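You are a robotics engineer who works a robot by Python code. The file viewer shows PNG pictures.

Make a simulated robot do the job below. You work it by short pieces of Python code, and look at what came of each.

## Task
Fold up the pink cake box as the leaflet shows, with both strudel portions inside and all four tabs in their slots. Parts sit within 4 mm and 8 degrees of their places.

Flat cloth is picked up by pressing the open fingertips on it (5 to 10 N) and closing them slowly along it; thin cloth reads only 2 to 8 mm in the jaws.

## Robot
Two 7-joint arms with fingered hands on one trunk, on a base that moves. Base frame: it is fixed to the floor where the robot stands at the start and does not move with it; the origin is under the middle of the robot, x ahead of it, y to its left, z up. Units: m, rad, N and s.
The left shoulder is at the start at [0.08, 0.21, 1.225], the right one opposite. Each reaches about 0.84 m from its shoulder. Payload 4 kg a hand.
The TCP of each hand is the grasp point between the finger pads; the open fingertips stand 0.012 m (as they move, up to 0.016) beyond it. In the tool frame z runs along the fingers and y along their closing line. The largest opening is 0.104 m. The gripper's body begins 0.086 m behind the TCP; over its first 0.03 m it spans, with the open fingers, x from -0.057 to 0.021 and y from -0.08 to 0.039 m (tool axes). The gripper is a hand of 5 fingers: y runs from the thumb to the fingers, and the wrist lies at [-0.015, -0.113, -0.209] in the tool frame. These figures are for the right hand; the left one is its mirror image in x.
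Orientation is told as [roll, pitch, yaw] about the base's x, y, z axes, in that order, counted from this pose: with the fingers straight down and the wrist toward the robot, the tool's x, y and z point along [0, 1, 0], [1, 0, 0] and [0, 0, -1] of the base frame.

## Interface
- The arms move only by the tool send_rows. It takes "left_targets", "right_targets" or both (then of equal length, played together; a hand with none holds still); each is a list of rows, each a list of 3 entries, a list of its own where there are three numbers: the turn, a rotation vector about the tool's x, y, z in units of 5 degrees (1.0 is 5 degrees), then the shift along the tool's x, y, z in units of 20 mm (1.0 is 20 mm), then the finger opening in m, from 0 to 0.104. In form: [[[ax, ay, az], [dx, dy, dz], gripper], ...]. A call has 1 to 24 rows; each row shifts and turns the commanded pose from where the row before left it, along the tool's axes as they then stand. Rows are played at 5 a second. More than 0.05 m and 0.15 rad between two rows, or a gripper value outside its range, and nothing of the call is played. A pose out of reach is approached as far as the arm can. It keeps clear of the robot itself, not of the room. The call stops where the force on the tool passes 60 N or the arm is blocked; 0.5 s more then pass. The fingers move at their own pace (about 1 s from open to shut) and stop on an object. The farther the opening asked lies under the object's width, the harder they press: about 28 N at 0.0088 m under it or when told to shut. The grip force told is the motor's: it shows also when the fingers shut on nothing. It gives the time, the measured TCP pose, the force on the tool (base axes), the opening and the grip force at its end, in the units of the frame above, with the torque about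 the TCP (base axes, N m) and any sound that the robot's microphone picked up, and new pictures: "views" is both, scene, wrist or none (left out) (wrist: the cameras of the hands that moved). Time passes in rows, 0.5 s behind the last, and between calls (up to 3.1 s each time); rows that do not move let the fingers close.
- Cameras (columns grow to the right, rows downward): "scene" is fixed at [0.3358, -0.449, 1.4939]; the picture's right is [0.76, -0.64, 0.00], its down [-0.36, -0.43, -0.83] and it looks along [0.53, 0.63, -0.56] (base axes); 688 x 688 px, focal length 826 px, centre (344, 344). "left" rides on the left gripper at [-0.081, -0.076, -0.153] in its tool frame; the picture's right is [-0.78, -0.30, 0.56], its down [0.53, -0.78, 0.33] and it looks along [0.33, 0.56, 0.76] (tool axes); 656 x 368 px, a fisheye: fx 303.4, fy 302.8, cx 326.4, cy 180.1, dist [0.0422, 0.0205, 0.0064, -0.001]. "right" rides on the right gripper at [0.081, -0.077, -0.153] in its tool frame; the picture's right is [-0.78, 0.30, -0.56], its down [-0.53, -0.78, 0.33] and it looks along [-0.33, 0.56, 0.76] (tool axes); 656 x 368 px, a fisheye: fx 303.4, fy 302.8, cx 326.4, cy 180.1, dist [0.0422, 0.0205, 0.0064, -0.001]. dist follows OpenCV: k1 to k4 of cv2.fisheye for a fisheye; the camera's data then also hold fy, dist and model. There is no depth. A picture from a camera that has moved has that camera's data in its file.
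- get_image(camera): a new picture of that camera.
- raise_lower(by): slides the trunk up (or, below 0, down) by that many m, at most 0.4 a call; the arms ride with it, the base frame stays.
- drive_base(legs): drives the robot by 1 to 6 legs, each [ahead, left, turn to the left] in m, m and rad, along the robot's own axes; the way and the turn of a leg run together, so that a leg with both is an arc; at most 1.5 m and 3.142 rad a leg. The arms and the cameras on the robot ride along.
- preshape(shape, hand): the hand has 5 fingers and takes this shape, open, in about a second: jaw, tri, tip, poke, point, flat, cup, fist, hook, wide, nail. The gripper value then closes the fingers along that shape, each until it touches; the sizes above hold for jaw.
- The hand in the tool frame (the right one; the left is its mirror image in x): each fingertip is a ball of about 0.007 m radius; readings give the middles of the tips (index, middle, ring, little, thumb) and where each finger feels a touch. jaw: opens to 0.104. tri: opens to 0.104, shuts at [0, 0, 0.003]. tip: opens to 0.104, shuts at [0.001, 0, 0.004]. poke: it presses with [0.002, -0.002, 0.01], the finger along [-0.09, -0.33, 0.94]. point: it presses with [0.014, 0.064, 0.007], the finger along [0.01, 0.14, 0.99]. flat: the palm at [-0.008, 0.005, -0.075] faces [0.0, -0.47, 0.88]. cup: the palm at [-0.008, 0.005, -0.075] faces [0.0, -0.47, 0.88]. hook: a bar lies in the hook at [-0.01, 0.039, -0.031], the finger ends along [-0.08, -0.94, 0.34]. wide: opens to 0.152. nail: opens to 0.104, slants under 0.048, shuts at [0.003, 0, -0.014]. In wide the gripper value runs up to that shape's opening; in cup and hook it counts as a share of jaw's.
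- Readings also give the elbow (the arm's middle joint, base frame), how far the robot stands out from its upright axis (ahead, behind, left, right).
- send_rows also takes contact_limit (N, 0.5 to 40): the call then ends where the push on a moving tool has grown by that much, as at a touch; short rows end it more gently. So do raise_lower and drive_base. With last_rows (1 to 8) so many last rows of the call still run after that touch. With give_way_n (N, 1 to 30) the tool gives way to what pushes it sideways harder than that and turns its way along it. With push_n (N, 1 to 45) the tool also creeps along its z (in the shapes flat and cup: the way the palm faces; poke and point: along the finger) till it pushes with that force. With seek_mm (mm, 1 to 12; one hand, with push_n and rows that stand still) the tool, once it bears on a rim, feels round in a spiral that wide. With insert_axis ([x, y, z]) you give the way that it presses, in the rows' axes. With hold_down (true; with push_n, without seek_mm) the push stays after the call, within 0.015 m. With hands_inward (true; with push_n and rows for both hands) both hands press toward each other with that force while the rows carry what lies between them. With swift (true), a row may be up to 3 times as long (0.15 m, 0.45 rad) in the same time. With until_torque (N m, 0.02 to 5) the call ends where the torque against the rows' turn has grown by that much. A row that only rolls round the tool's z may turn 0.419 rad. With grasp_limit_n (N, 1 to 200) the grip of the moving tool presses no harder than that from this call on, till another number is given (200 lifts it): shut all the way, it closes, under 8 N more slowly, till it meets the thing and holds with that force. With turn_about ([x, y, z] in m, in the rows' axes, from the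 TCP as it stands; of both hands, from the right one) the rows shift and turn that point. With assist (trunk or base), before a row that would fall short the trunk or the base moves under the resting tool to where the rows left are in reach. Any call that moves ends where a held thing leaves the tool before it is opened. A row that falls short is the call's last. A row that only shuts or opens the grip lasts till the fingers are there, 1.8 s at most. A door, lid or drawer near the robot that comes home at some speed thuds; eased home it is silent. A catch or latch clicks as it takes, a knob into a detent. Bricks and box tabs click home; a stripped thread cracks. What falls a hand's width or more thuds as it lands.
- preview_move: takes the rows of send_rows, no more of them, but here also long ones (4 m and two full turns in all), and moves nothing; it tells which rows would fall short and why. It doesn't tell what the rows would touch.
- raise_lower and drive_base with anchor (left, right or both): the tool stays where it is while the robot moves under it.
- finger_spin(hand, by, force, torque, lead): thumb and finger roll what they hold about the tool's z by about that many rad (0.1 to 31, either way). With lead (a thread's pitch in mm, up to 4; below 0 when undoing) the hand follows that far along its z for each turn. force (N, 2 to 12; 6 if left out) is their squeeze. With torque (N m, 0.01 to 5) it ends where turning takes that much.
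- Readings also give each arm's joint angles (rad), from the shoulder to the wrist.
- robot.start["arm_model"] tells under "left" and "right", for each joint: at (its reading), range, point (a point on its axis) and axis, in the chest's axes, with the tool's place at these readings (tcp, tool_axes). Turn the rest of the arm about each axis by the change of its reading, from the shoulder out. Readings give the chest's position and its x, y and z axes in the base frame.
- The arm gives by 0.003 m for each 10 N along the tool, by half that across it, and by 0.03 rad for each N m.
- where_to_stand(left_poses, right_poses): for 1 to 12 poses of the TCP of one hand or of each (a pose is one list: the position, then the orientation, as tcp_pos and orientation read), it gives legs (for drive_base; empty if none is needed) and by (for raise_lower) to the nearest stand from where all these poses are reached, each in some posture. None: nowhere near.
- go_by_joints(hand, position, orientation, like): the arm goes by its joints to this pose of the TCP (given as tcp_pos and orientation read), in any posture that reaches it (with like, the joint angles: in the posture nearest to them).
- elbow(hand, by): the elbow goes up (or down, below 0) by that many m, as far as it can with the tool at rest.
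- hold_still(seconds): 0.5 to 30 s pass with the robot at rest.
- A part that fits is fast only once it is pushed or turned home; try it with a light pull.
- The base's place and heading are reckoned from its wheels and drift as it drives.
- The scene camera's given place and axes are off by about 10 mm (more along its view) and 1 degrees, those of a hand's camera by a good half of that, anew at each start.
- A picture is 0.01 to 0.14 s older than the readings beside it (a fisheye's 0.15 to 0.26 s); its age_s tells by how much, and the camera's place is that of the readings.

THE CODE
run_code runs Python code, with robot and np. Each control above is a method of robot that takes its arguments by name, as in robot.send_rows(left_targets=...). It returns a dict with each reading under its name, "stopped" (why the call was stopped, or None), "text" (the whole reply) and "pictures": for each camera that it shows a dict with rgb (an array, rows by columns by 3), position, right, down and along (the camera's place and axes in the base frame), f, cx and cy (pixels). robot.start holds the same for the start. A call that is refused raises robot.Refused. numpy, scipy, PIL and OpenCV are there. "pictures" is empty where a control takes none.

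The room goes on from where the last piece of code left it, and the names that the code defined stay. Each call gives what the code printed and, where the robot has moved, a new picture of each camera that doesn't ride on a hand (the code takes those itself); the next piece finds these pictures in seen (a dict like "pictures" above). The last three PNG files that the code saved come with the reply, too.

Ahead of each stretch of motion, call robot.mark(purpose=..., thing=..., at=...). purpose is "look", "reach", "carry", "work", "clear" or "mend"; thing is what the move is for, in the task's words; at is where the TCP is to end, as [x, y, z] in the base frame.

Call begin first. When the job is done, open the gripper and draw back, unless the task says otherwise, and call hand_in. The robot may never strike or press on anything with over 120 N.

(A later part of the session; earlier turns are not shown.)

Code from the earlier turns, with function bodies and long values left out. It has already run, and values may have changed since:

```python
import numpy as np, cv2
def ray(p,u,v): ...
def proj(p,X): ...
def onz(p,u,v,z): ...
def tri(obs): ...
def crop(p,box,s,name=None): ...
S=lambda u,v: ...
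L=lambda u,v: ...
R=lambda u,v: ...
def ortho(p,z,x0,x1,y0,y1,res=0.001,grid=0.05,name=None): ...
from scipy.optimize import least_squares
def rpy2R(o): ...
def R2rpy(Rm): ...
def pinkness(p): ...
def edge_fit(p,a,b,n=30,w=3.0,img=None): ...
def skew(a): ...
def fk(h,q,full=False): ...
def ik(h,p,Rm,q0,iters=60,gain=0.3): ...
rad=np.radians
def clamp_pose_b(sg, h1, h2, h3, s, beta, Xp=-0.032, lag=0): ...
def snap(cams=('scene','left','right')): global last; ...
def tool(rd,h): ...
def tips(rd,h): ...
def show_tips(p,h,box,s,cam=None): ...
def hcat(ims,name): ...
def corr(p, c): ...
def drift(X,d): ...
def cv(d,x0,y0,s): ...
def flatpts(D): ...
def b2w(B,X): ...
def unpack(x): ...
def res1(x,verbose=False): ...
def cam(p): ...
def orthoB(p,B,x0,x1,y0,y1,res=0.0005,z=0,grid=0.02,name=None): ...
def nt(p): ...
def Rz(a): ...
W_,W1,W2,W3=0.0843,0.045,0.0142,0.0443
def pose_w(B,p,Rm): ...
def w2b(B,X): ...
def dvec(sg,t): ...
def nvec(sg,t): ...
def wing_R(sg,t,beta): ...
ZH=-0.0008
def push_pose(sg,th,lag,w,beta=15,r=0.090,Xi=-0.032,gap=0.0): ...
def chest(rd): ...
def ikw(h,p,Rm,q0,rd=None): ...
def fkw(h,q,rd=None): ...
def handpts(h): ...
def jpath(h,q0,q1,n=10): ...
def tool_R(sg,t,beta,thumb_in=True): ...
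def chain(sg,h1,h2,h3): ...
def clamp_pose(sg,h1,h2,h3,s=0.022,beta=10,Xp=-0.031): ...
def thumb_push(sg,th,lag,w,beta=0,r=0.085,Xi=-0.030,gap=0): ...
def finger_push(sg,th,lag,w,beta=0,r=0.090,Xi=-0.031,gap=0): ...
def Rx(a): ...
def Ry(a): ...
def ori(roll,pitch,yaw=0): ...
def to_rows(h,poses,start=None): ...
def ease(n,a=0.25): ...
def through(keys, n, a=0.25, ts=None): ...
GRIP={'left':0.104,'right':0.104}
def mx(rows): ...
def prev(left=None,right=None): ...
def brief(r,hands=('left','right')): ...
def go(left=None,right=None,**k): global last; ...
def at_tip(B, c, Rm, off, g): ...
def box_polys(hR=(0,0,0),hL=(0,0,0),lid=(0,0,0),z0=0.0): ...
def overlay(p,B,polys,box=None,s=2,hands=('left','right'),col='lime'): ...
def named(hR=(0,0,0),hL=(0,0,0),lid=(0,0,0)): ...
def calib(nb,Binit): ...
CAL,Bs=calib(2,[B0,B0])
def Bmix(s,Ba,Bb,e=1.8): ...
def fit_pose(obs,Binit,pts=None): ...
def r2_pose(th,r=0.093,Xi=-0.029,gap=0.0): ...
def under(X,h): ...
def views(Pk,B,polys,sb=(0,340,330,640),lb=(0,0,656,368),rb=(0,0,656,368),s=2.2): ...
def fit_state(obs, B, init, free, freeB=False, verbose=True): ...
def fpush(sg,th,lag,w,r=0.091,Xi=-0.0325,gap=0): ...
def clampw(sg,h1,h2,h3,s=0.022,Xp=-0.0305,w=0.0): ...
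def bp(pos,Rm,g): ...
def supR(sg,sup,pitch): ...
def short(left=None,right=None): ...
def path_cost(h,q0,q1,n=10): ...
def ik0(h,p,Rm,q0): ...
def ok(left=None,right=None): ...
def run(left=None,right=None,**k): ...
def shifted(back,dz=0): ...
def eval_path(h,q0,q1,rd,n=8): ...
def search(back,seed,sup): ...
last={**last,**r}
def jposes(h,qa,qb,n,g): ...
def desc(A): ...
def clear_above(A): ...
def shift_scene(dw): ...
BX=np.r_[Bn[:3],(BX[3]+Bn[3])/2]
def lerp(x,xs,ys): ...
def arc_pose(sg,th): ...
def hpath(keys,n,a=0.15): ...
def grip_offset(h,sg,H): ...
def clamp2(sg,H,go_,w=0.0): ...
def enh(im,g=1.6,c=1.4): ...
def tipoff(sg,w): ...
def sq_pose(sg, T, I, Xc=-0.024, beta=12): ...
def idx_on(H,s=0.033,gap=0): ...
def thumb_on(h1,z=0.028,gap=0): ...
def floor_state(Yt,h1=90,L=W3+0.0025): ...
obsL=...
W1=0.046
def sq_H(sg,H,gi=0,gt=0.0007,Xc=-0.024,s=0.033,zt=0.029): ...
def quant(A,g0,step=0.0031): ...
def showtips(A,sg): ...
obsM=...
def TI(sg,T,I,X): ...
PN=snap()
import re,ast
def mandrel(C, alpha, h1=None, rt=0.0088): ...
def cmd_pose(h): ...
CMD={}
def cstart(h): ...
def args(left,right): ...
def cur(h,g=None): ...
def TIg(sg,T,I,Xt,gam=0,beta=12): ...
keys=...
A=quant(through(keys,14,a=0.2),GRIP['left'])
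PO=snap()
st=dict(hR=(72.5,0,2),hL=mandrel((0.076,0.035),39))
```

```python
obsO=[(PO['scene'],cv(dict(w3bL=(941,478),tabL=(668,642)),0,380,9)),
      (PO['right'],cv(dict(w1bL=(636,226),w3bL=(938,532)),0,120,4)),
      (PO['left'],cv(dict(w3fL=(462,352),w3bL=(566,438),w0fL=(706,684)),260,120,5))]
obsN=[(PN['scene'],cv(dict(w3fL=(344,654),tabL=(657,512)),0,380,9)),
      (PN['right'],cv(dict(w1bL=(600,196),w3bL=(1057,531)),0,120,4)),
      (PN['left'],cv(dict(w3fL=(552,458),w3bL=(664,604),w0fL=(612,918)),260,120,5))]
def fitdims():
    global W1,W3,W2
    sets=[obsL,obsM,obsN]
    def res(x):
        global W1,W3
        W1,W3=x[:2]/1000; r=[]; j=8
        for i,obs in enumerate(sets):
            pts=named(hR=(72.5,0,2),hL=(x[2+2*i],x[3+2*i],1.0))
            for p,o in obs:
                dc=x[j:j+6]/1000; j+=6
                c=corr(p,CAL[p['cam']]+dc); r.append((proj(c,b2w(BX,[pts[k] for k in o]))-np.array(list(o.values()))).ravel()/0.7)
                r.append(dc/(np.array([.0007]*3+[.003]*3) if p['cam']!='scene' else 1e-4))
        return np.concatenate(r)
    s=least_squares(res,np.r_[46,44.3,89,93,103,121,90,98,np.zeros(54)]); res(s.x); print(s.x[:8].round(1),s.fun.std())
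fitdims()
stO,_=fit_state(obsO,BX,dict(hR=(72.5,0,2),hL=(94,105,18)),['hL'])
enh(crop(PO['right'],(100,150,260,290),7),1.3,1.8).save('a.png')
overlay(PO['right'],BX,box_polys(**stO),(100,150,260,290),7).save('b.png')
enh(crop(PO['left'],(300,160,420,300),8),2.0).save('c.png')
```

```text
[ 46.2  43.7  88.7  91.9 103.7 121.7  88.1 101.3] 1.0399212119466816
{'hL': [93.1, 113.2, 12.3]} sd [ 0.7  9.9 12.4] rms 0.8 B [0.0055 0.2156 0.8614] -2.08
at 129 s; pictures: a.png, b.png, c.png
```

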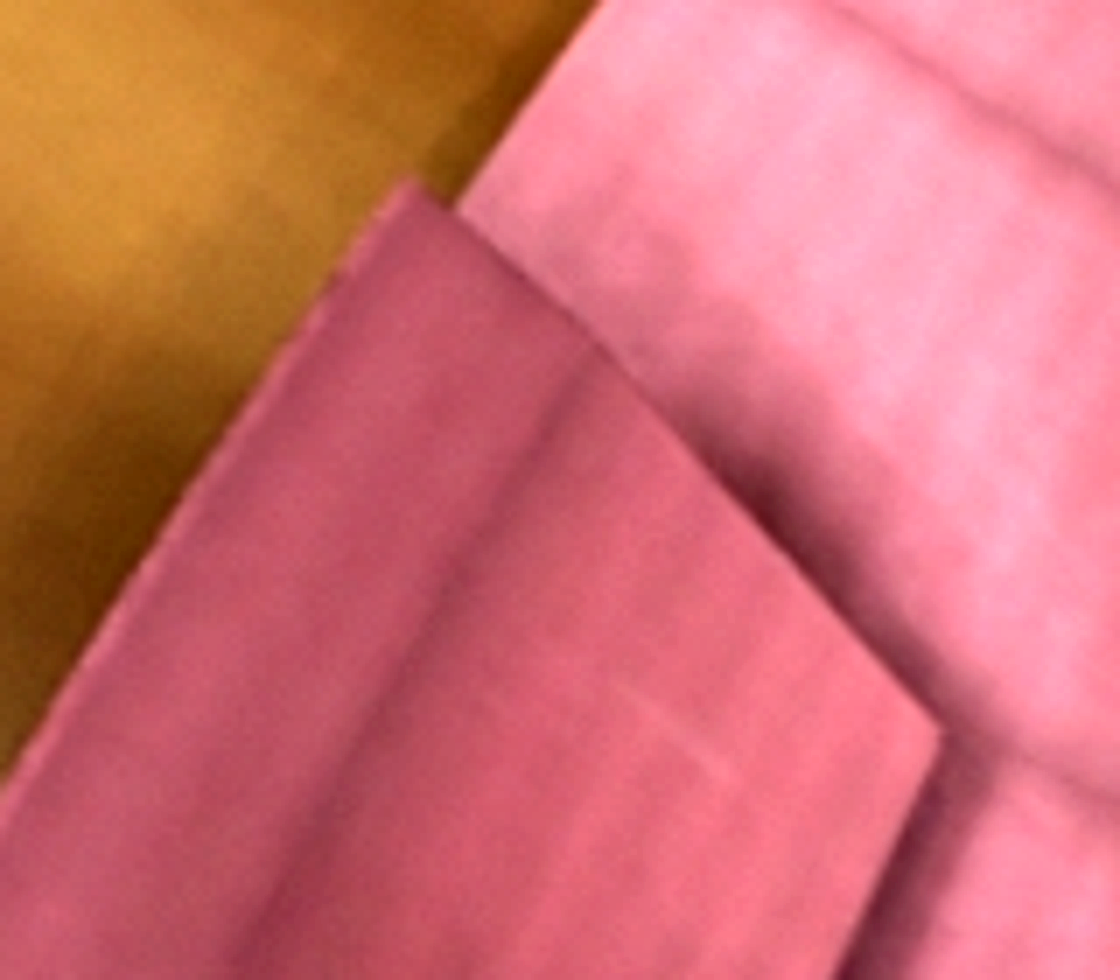

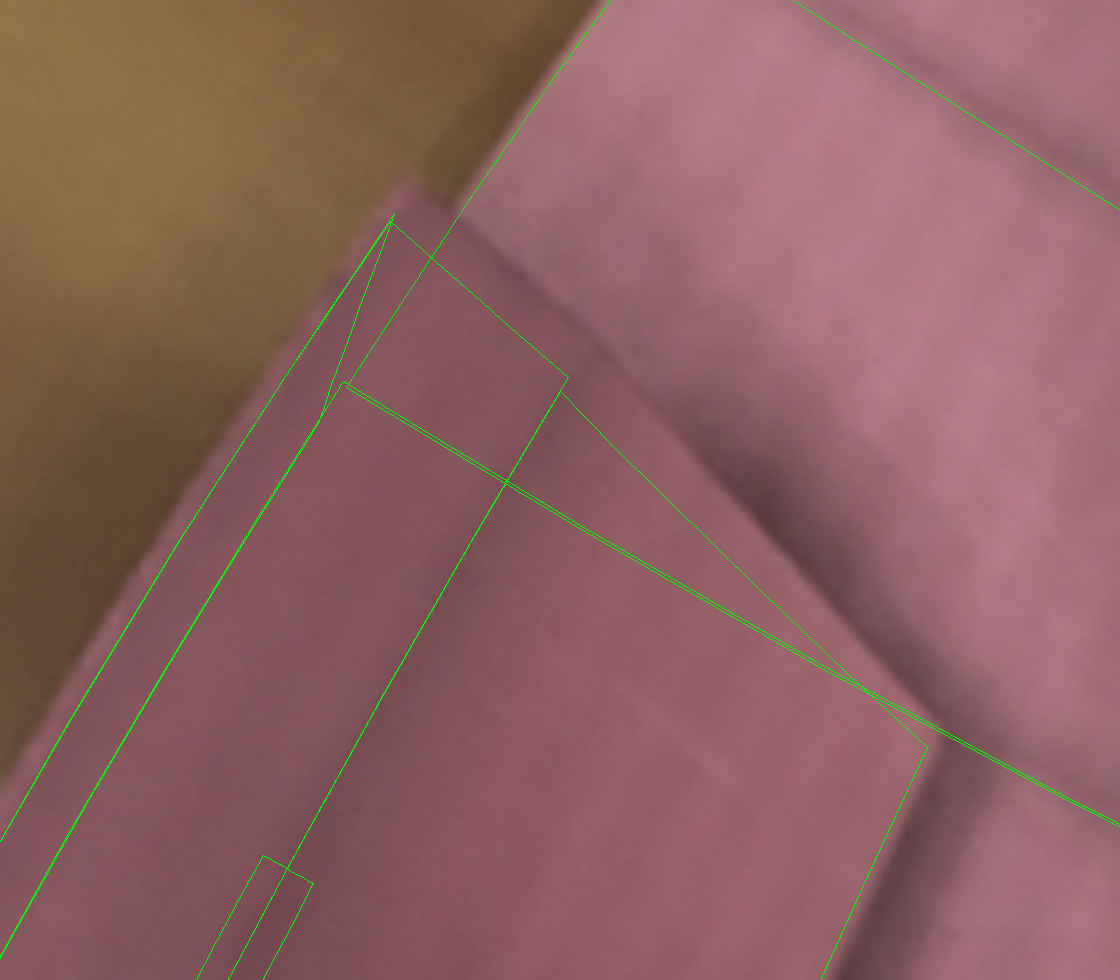

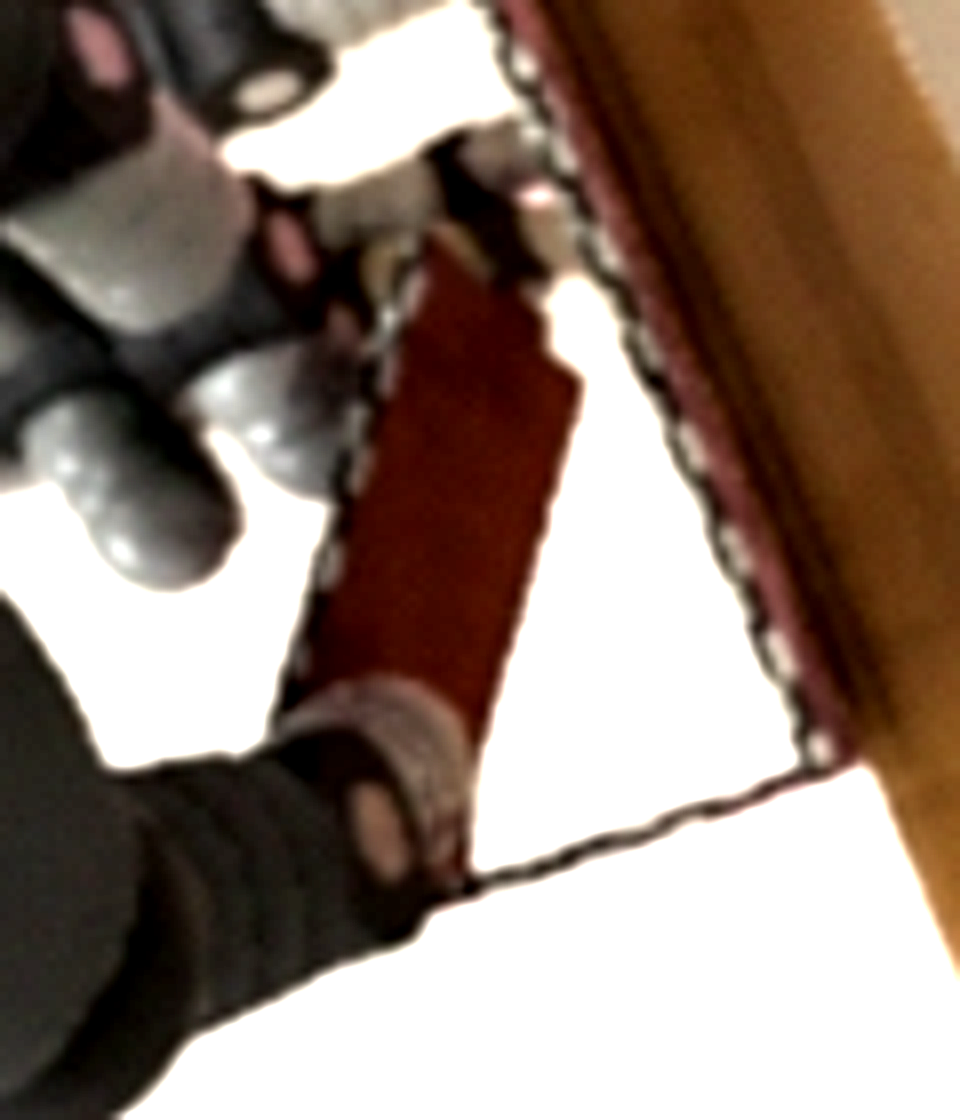

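```python
def roll_about(pose,c_box,dang,dYZ,sg,s=1.0,g=None):
    p,Rm,g0=pose; c=b2w(BX,c_box); Q=Rz(BX[3])@Rx(sg*rad(dang)*s)@Rz(-BX[3])
    return (c+Q@(p-c)+Rz(BX[3])@np.array([0,sg*dYZ[0],dYZ[1]])*s/1000,Q@Rm,g0 if g is None else g)
c=w2b(BX,tips(last,'left'))[4]; P0=cur('left')
A=[roll_about(P0,c,24,(4.3,2.8),1,s) for s in ease(9,0.25)]
ft=np.array(last['left_fingertips'])
for p,Rm,g in A[::2]: print((w2b(BX,ft[[0,1,4]]@Rm.T+p)*1000).round(1).tolist())
r=run(left=A)
print((w2b(BX,tips(last,'left'))*1000).round(1))
PP=snap(); st=dict(hR=(72.5,0,2),hL=(86,93,62))
overlay(PP['left'],BX,box_polys(**st),(260,120,480,330),5).save('a.png')
overlay(PP['right'],BX,box_polys(**st),(0,120,330,368),4).save('b.png')
overlay(PP['scene'],BX,box_polys(**st),(0,380,130,490),9).save('c.png')
```

```text
[[-28.7, 44.2, 26.4], [-24.5, 43.7, 45.2], [-35.9, 73.2, 32.4]]
[[-28.7, 46.0, 24.2], [-24.5, 43.6, 42.8], [-35.9, 74.2, 33.1]]
[[-28.7, 48.3, 21.9], [-24.5, 43.8, 40.1], [-35.9, 75.4, 33.9]]
[[-28.7, 51.0, 19.7], [-24.5, 44.5, 37.3], [-35.9, 76.5, 34.7]]
[[-28.7, 52.8, 18.5], [-24.5, 45.1, 35.6], [-35.9, 77.2, 35.2]]
  left miss mm [ 0.3 -1.1  0.7] deg [-0.4 -0.3 -0.2]
t 133.2 stopped: None
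  left nt [-0.0258  0.2776  0.895 ] F [1.1, -2.5, 0.5] T [-0.27, -0.09, -0.08] w 0.0176 grip 1.0 q [0.679, 0.162, -1.119, 1.578, -0.093, -0.386, -1.555]
  right nt [0.0887 0.1963 0.8716] F [-0.1, 1.1, 8.7] T [-0.05, 0.59, -0.04] w 0.0927 grip 0.0 q [-0.414, 0.995, 0.14, 0.625, -0.387, -0.984, 0.447]
  > left_touch: [[-0.0122, 0.0152, 0.0098], -, -, -, [-0.0054, -0.0168, -0.0003]]
  > right_still pressing with: 9
  > right_touch: [-, -, -, -, [0.0039, -0.0634, 0.0077]]
  > left joints allow a turn about the tool's z of: [1.222, -4.363]
[[-26.2  50.   19.1]
 [-24.3  43.9  36.5]
 [-84.4  41.5  64.9]
 [-88.6  37.1  76.3]
 [-36.8  74.5  32.3]]
at 134 s; pictures: scene, a.png, b.png, c.png
```

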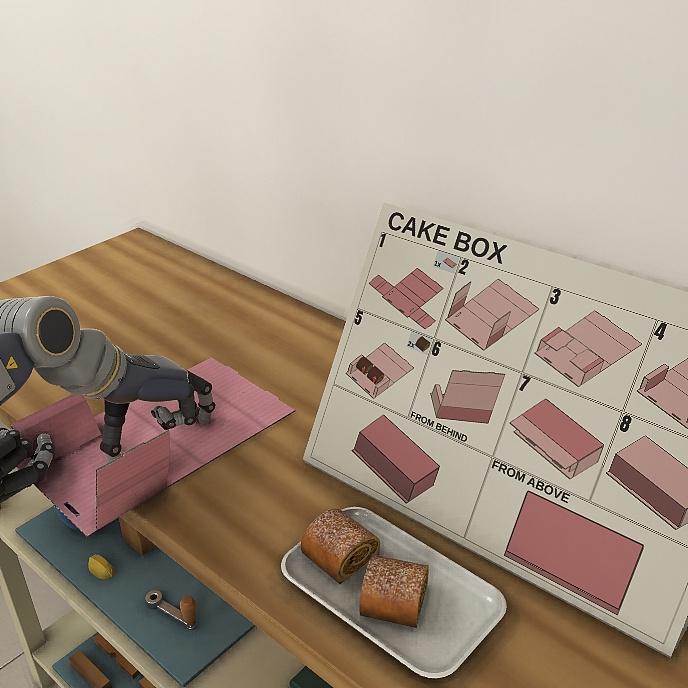

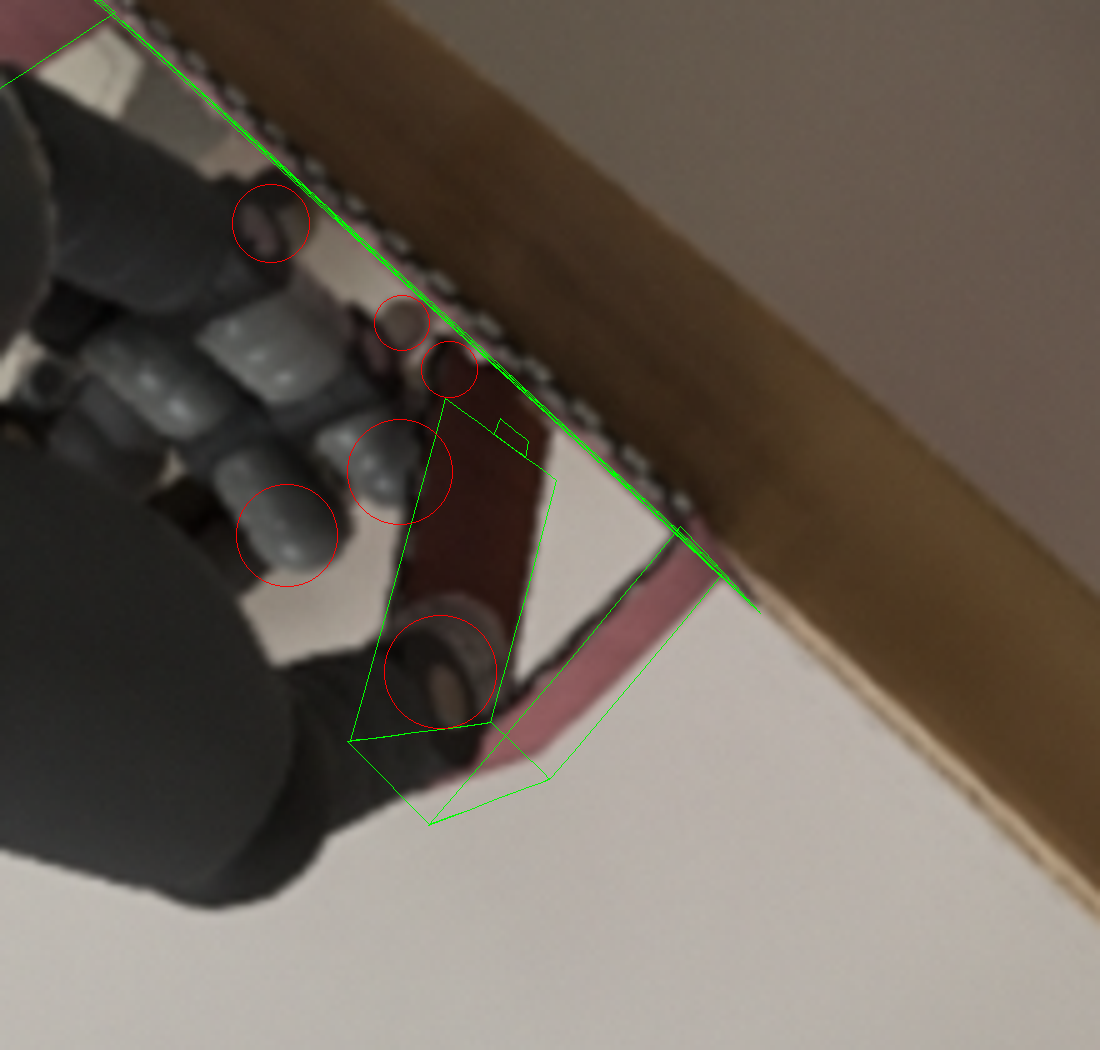

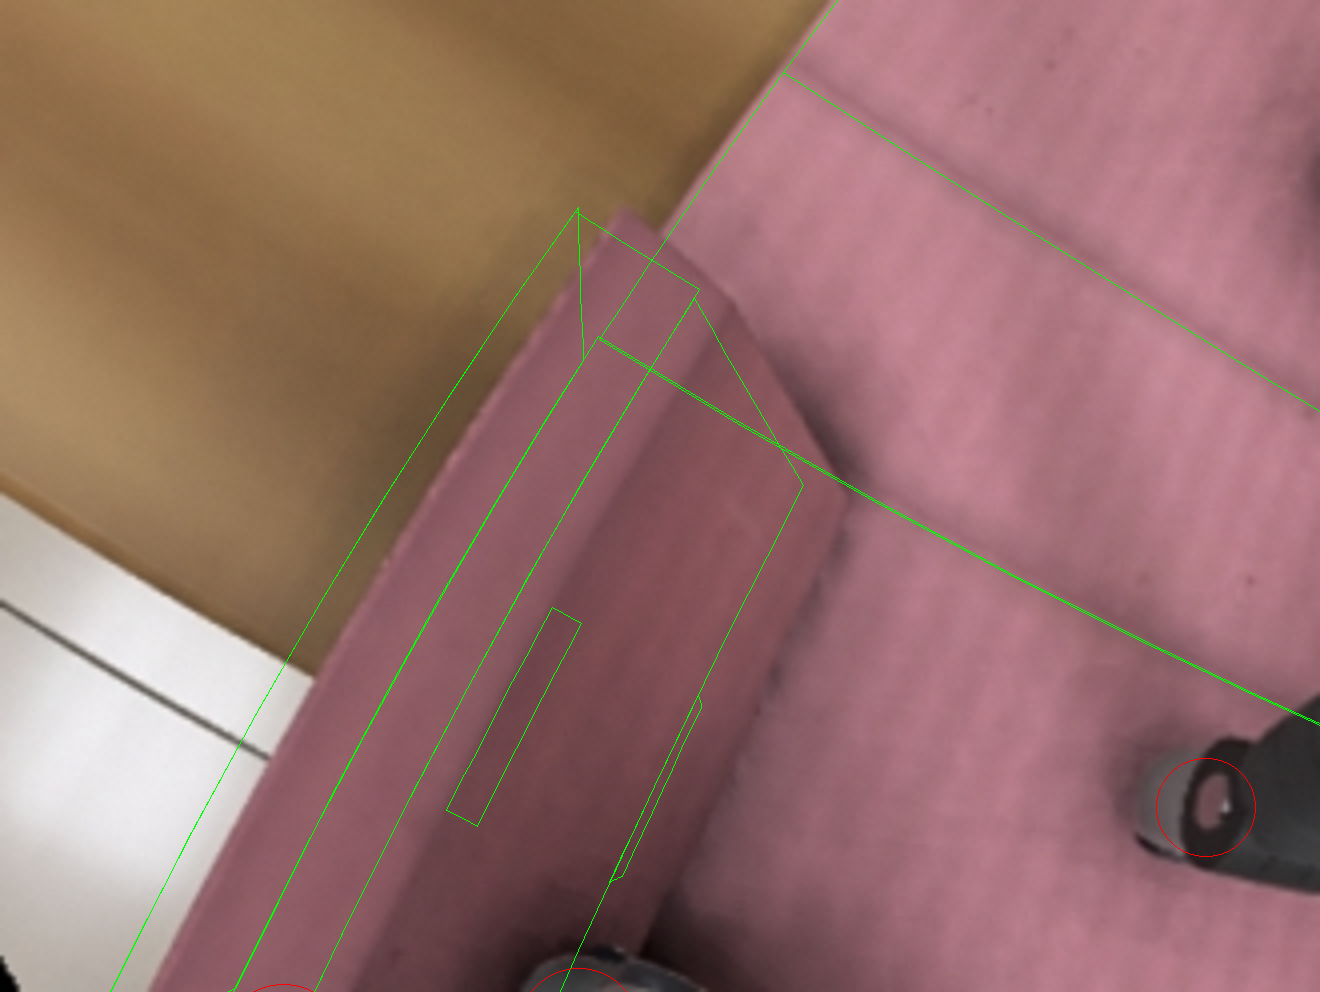

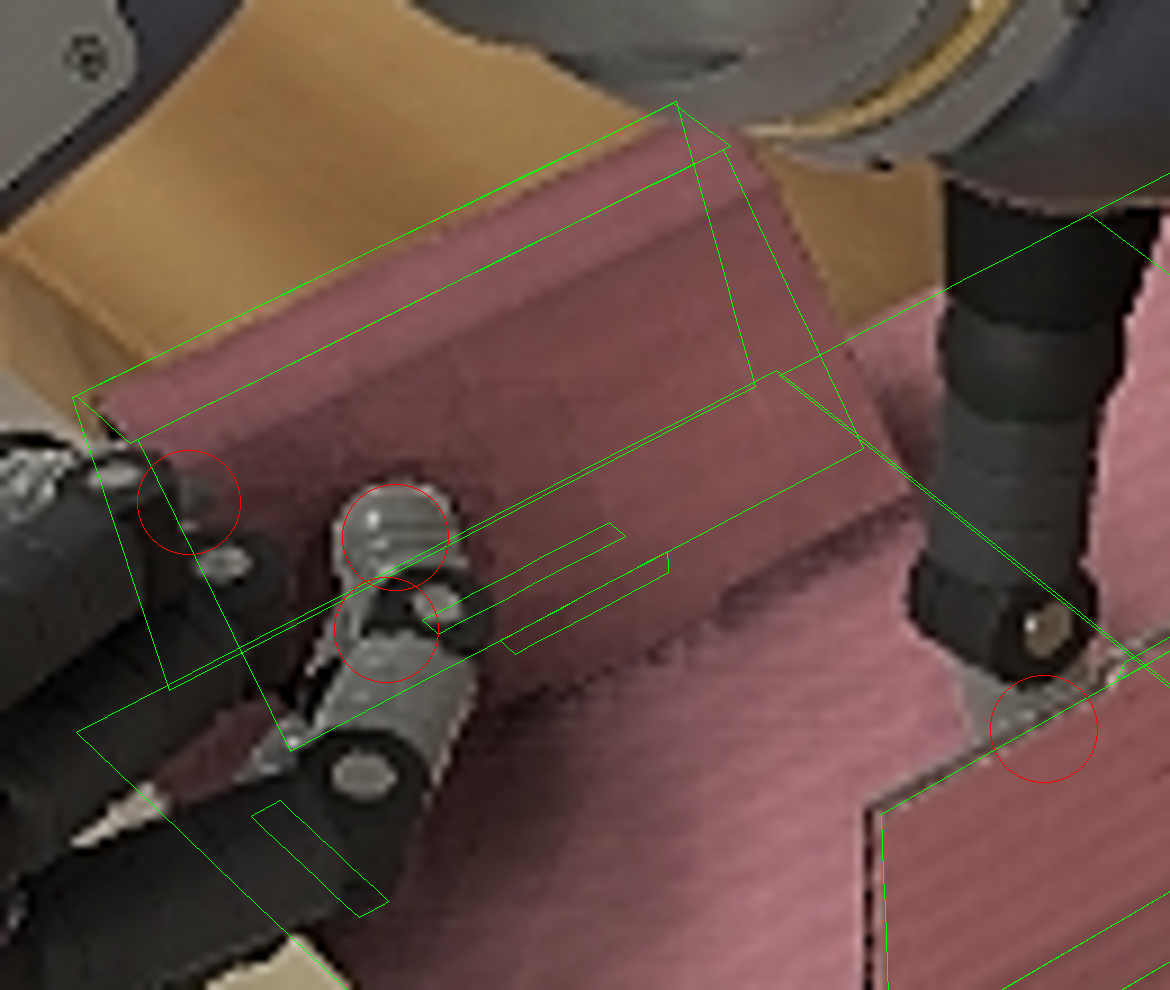

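```python
obsP=[(PP['scene'],cv(dict(w3bL=(915,493),tabL=(645,660),w2bL=(772,180),w1fL=(95,400)),0,380,9)),
      (PP['right'],cv(dict(w1bL=(622,210),w2bL=(736,302),w3bL=(850,490)),0,120,4)),
      (PP['left'],cv(dict(w1bL=(537,755),w0fL=(686,522)),260,120,5))]
stP,_=fit_state(obsP,BX,dict(hR=(72.5,0,2),hL=(92,105,40)),['hL'])
print([ (x[1:]*1000).round(1) for x in chain(1,*stP['hL'])[:4]])
print(last['left_fingertips'])
overlay(PP['right'],BX,box_polys(**stP),(100,150,260,290),7).save('b.png')
enh(crop(PP['left'],(300,160,420,300),8),2.0).save('c.png')
```

```text
{'hL': [92.4, 104.3, 39.8]} sd [0.5 2.7 2.8] rms 1.11 B [0.0055 0.2156 0.8614] -2.08
[array([84.3, -0.8]), array([82.3, 45.4]), array([68.7, 41.3]), array([44.6,  4.8])]
[[-0.0086, 0.0167, 0.0051], [0.0098, 0.0165, 0.0033], [0.025, -0.0065, -0.0573], [0.0361, -0.0076, -0.0637], [-0.0061, -0.0127, 0.0012]]
at 134 s; pictures: b.png, c.png
```

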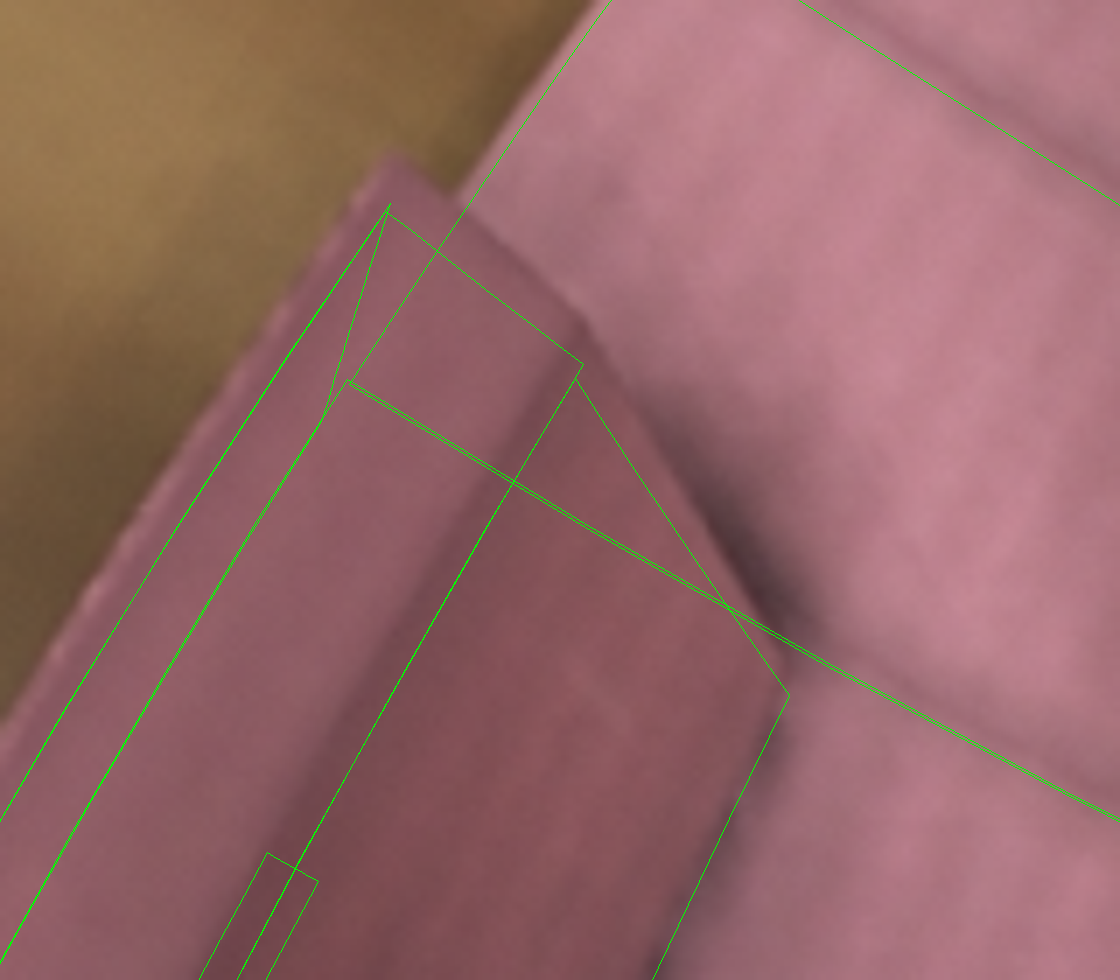

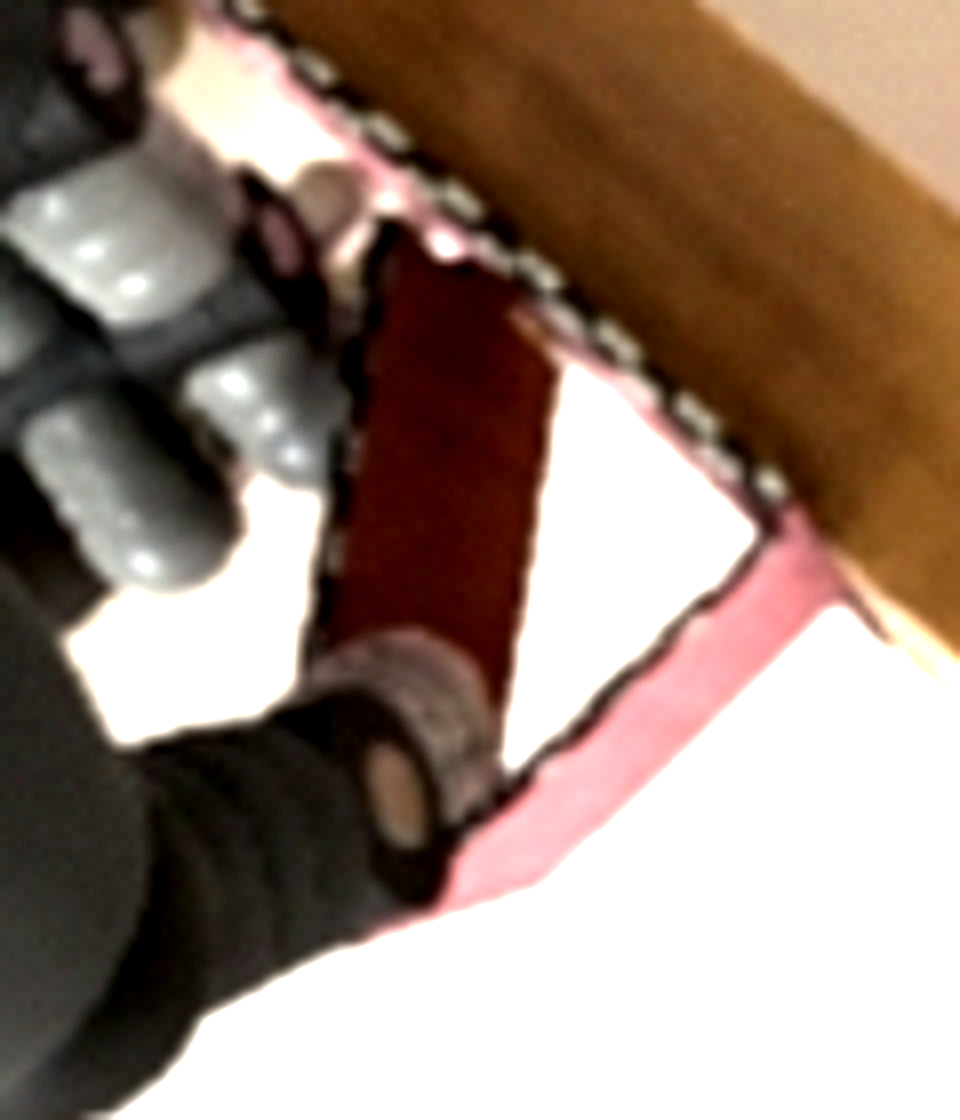

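```python
def roll_about(pose,c_box,dang,dYZ,sg,s=1.0,g=None,pitch=0,dX=0):
    p,Rm,g0=pose; c=b2w(BX,c_box); Q=Rz(BX[3])@Ry(rad(pitch)*s)@Rx(sg*rad(dang)*s)@Rz(-BX[3])
    return (c+Q@(p-c)+Rz(BX[3])@np.array([dX,sg*dYZ[0],dYZ[1]])*s/1000,Q@Rm,g0 if g is None else g)
c=w2b(BX,tips(last,'left'))[4]; P0=cur('left')
A=[roll_about(P0,c,9,(-7.0,3.5),1,s,pitch=10) for s in ease(7,0.25)]
ft=np.array(last['left_fingertips'])
for p,Rm,g in A[::2]: print((w2b(BX,ft[[0,1,4]]@Rm.T+p)*1000).round(1).tolist())
r=run(left=A)
print((w2b(BX,tips(last,'left'))*1000).round(1),last['left_fingertips'])
PQ=snap(); st=dict(hR=(72.5,0,2),hL=(99,88,60))
def three(Pk,st,lb=(260,120,480,330),rb=(0,120,330,368),sb=(0,380,130,490)):
    overlay(Pk['left'],BX,box_polys(**st),lb,round(1100/(lb[2]-lb[0]))).save('a.png')
    overlay(Pk['right'],BX,box_polys(**st),rb,round(1300/(rb[2]-rb[0]))).save('b.png')
    overlay(Pk['scene'],BX,box_polys(**st),sb,round(1170/(sb[2]-sb[0]))).save('c.png')
three(PQ,st)
```

```text
[[-27.0, 50.7, 18.9], [-24.8, 44.4, 36.2], [-37.4, 75.1, 32.5]]
[[-27.9, 49.1, 18.3], [-24.8, 41.9, 35.1], [-37.4, 72.7, 33.8]]
[[-29.0, 47.5, 17.9], [-24.9, 39.4, 34.0], [-37.4, 70.3, 35.1]]
[[-29.9, 46.4, 17.6], [-25.2, 37.7, 33.2], [-37.3, 68.6, 36.0]]
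  left miss mm [-0.8  0.  -1.7] deg [0.2 0.3 0.3]
t 137.8 stopped: None
  left nt [-0.0275  0.2718  0.8943] F [0.8, -0.7, -0.5] T [-0.22, -0.14, 0.01] w 0.0176 grip 0.8 q [0.52, 0.333, -1.1, 1.616, -0.077, -0.763, -1.485]
  right nt [0.0882 0.1979 0.8725] F [-1.7, 1.8, 10.4] T [-0.01, 0.6, -0.06] w 0.0927 grip 0.1 q [-0.414, 0.997, 0.14, 0.623, -0.387, -0.986, 0.449]
  > left_touch: [[-0.0126, 0.0164, 0.0112], -, -, -, [-0.0012, -0.019, -0.0015]]
  > right_still pressing with: 9
  > right_touch: [-, -, -, -, [0.0038, -0.0637, 0.008]]
  > left joints allow a turn about the tool's z of: [0.873, -0.698]
[[-30.7  46.6  15.9]
 [-25.9  37.8  31.4]
 [-80.1  30.6  69.4]
 [-82.2  24.4  80.5]
 [-38.   70.5  35.5]] [[-0.0086, 0.0167, 0.0051], [0.0098, 0.0165, 0.0033], [0.025, -0.0065, -0.0573], [0.0361, -0.0076, -0.0637], [-0.0059, -0.0148, 0.0017]]
at 138 s; pictures: scene, a.png, b.png, c.png
```

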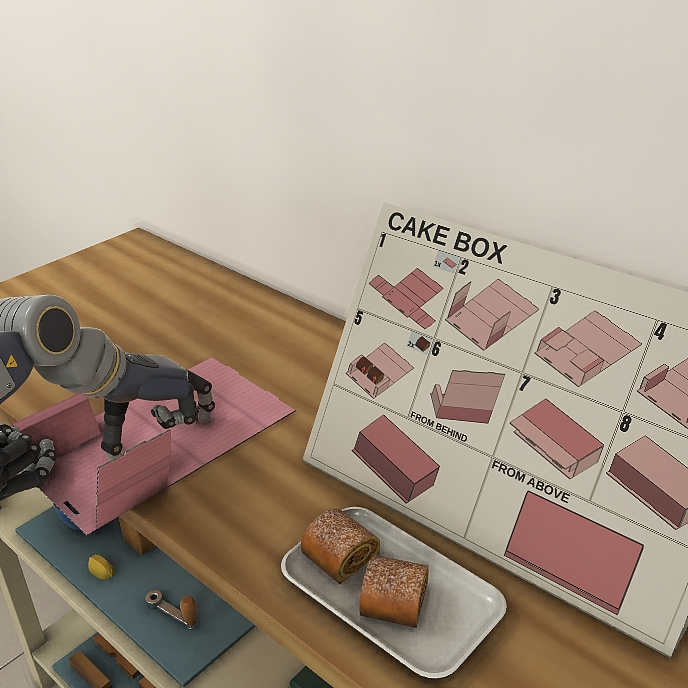

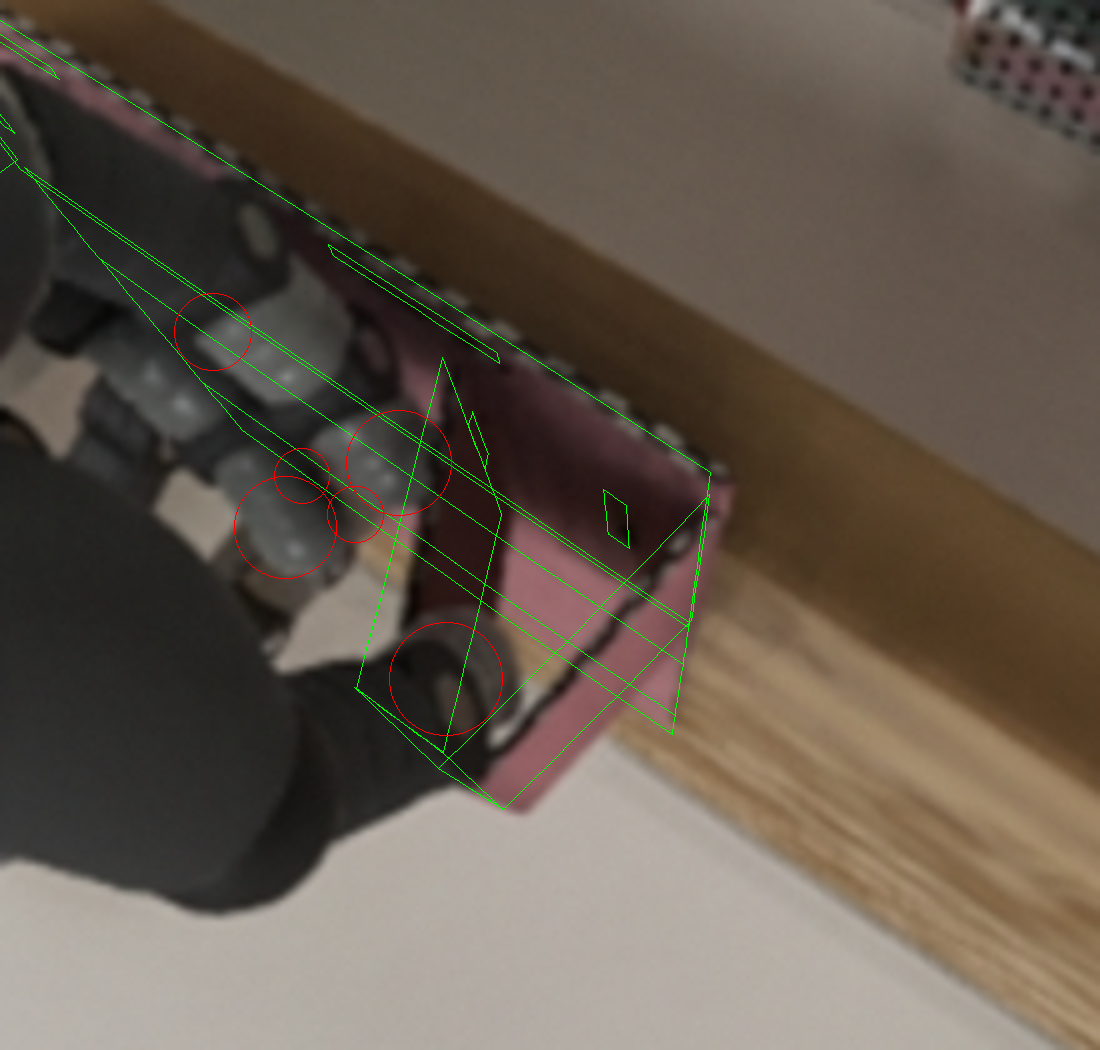

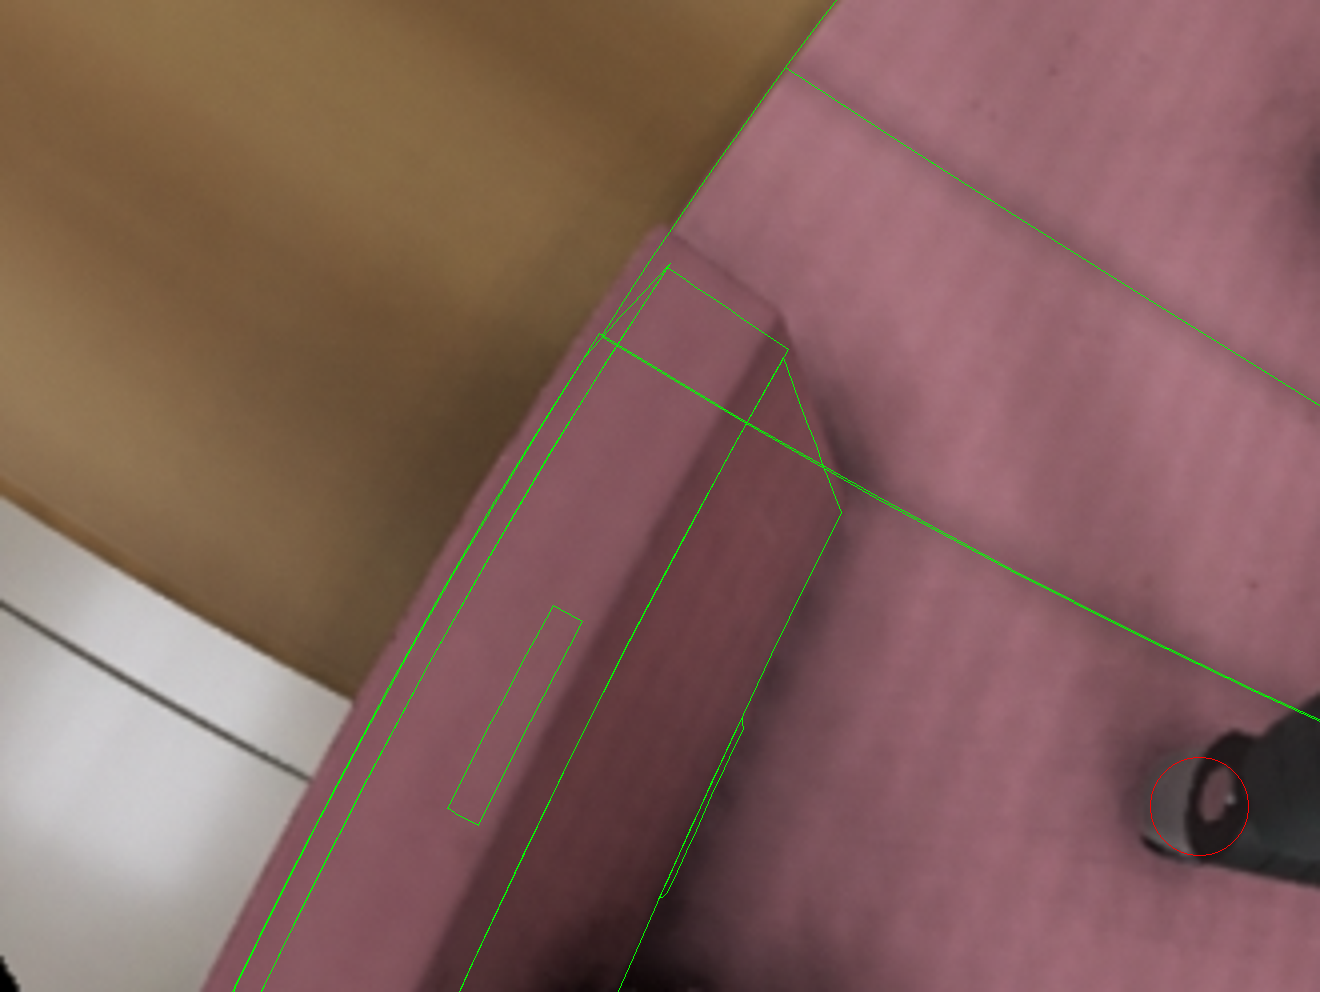

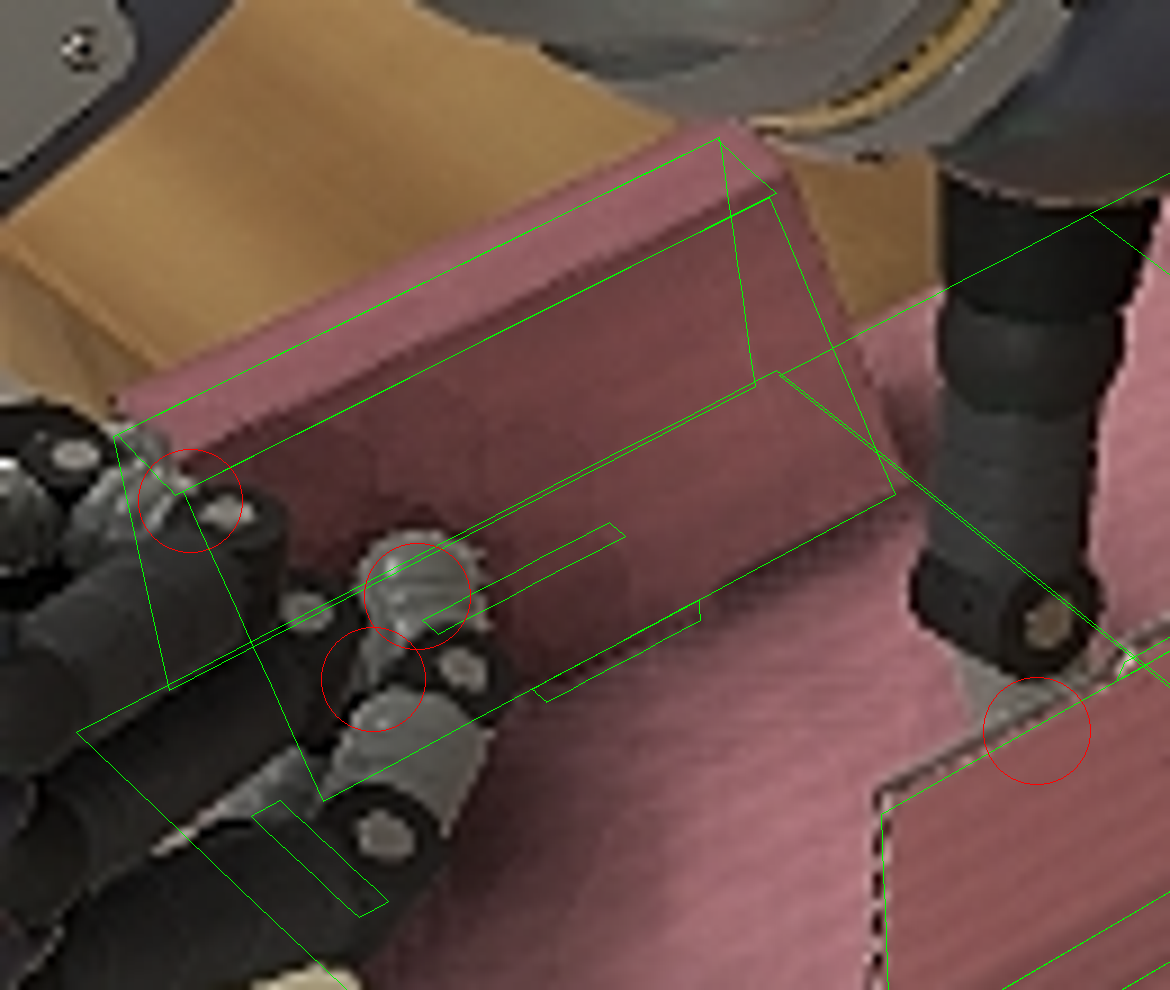

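```python
P0=cur('left'); c=w2b(BX,tips(last,'left'))[4]
k1=roll_about(P0,c,-14,(2.5,-2.5),1,pitch=-4,dX=-6)
k2=TIg(1,(75,30),(39,21),-56,6,beta=18)
k3=TIg(1,(96,28),(35,23),-57,0,beta=18)
keys=[P0,k1,k2,k3]
A=quant(through(keys,11,a=0.2,ts=[0,0.28,0.62,1]),GRIP['left'])
showtips(A,1)
robot.mark(purpose='reach',thing='left side wall of the cake box',at=A[-1][0].tolist())
r=run(left=A)
print((w2b(BX,tips(last,'left'))*1000).round(1),last['left_fingertips'])
PR=snap(); three(PR,dict(hR=(72.5,0,2),hL=(90,93,45)))
```

```text
[[-31.0, 46.0, 18.0], [-25.0, 38.0, 33.0], [-36.0, 72.0, 43.0]] 0.0214
[[-32.0, 45.0, 20.0], [-26.0, 39.0, 35.0], [-38.0, 73.0, 43.0]] 0.0214
[[-35.0, 45.0, 21.0], [-29.0, 40.0, 37.0], [-40.0, 75.0, 42.0]] 0.0214
[[-38.0, 44.0, 22.0], [-33.0, 40.0, 39.0], [-44.0, 75.0, 39.0]] 0.0214
[[-45.0, 42.0, 21.0], [-40.0, 39.0, 38.0], [-49.0, 75.0, 36.0]] 0.0214
[[-51.0, 40.0, 21.0], [-45.0, 39.0, 37.0], [-54.0, 75.0, 32.0]] 0.0214
[[-54.0, 39.0, 21.0], [-48.0, 39.0, 38.0], [-56.0, 75.0, 30.0]] 0.0214
[[-55.0, 36.0, 22.0], [-50.0, 36.0, 38.0], [-58.0, 81.0, 29.0]] 0.0315
[[-57.0, 35.0, 22.0], [-51.0, 35.0, 39.0], [-58.0, 87.0, 29.0]] 0.0386
[[-58.0, 35.0, 23.0], [-52.0, 35.0, 40.0], [-57.0, 93.0, 28.0]] 0.0444
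[[-58.0, 36.0, 23.0], [-52.0, 37.0, 40.0], [-57.0, 95.0, 28.0]] 0.0444
  left miss mm [ 0.1  0.1 -0.2] deg [ 0.1 -0.1  0.4]
t 143.2 stopped: None
  left nt [-0.0509  0.2831  0.8917] F [-0.2, -0.1, 0.2] T [-0.02, 0.0, 0.0] w 0.0411 grip 0.1 q [1.232, 0.421, -1.651, 1.583, 1.401, -0.347, -2.347]
  right nt [0.0881 0.1972 0.8713] F [0.9, 1.7, 7.3] T [-0.03, 0.5, -0.1] w 0.0929 grip 0.0 q [-0.412, 0.995, 0.14, 0.621, -0.389, -0.981, 0.449]
  > right_still pressing with: 9
  > right_touch: [-, -, -, -, [0.0041, -0.0652, 0.0076]]
  > left joints allow a turn about the tool's z of: [4.014, -0.524]
[[ -56.8   36.3   21.4]
 [ -51.7   37.    39. ]
 [-103.3   74.8   70.2]
 [-106.9   76.5   83. ]
 [ -55.7   95.4   27.1]] [[-0.0095, 0.0286, 0.005], [0.0088, 0.029, 0.0044], [0.0248, -0.0072, -0.0547], [0.0359, -0.0082, -0.0621], [-0.0003, -0.0301, 0.0035]]
at 144 s; pictures: scene, a.png, b.png, c.png
```

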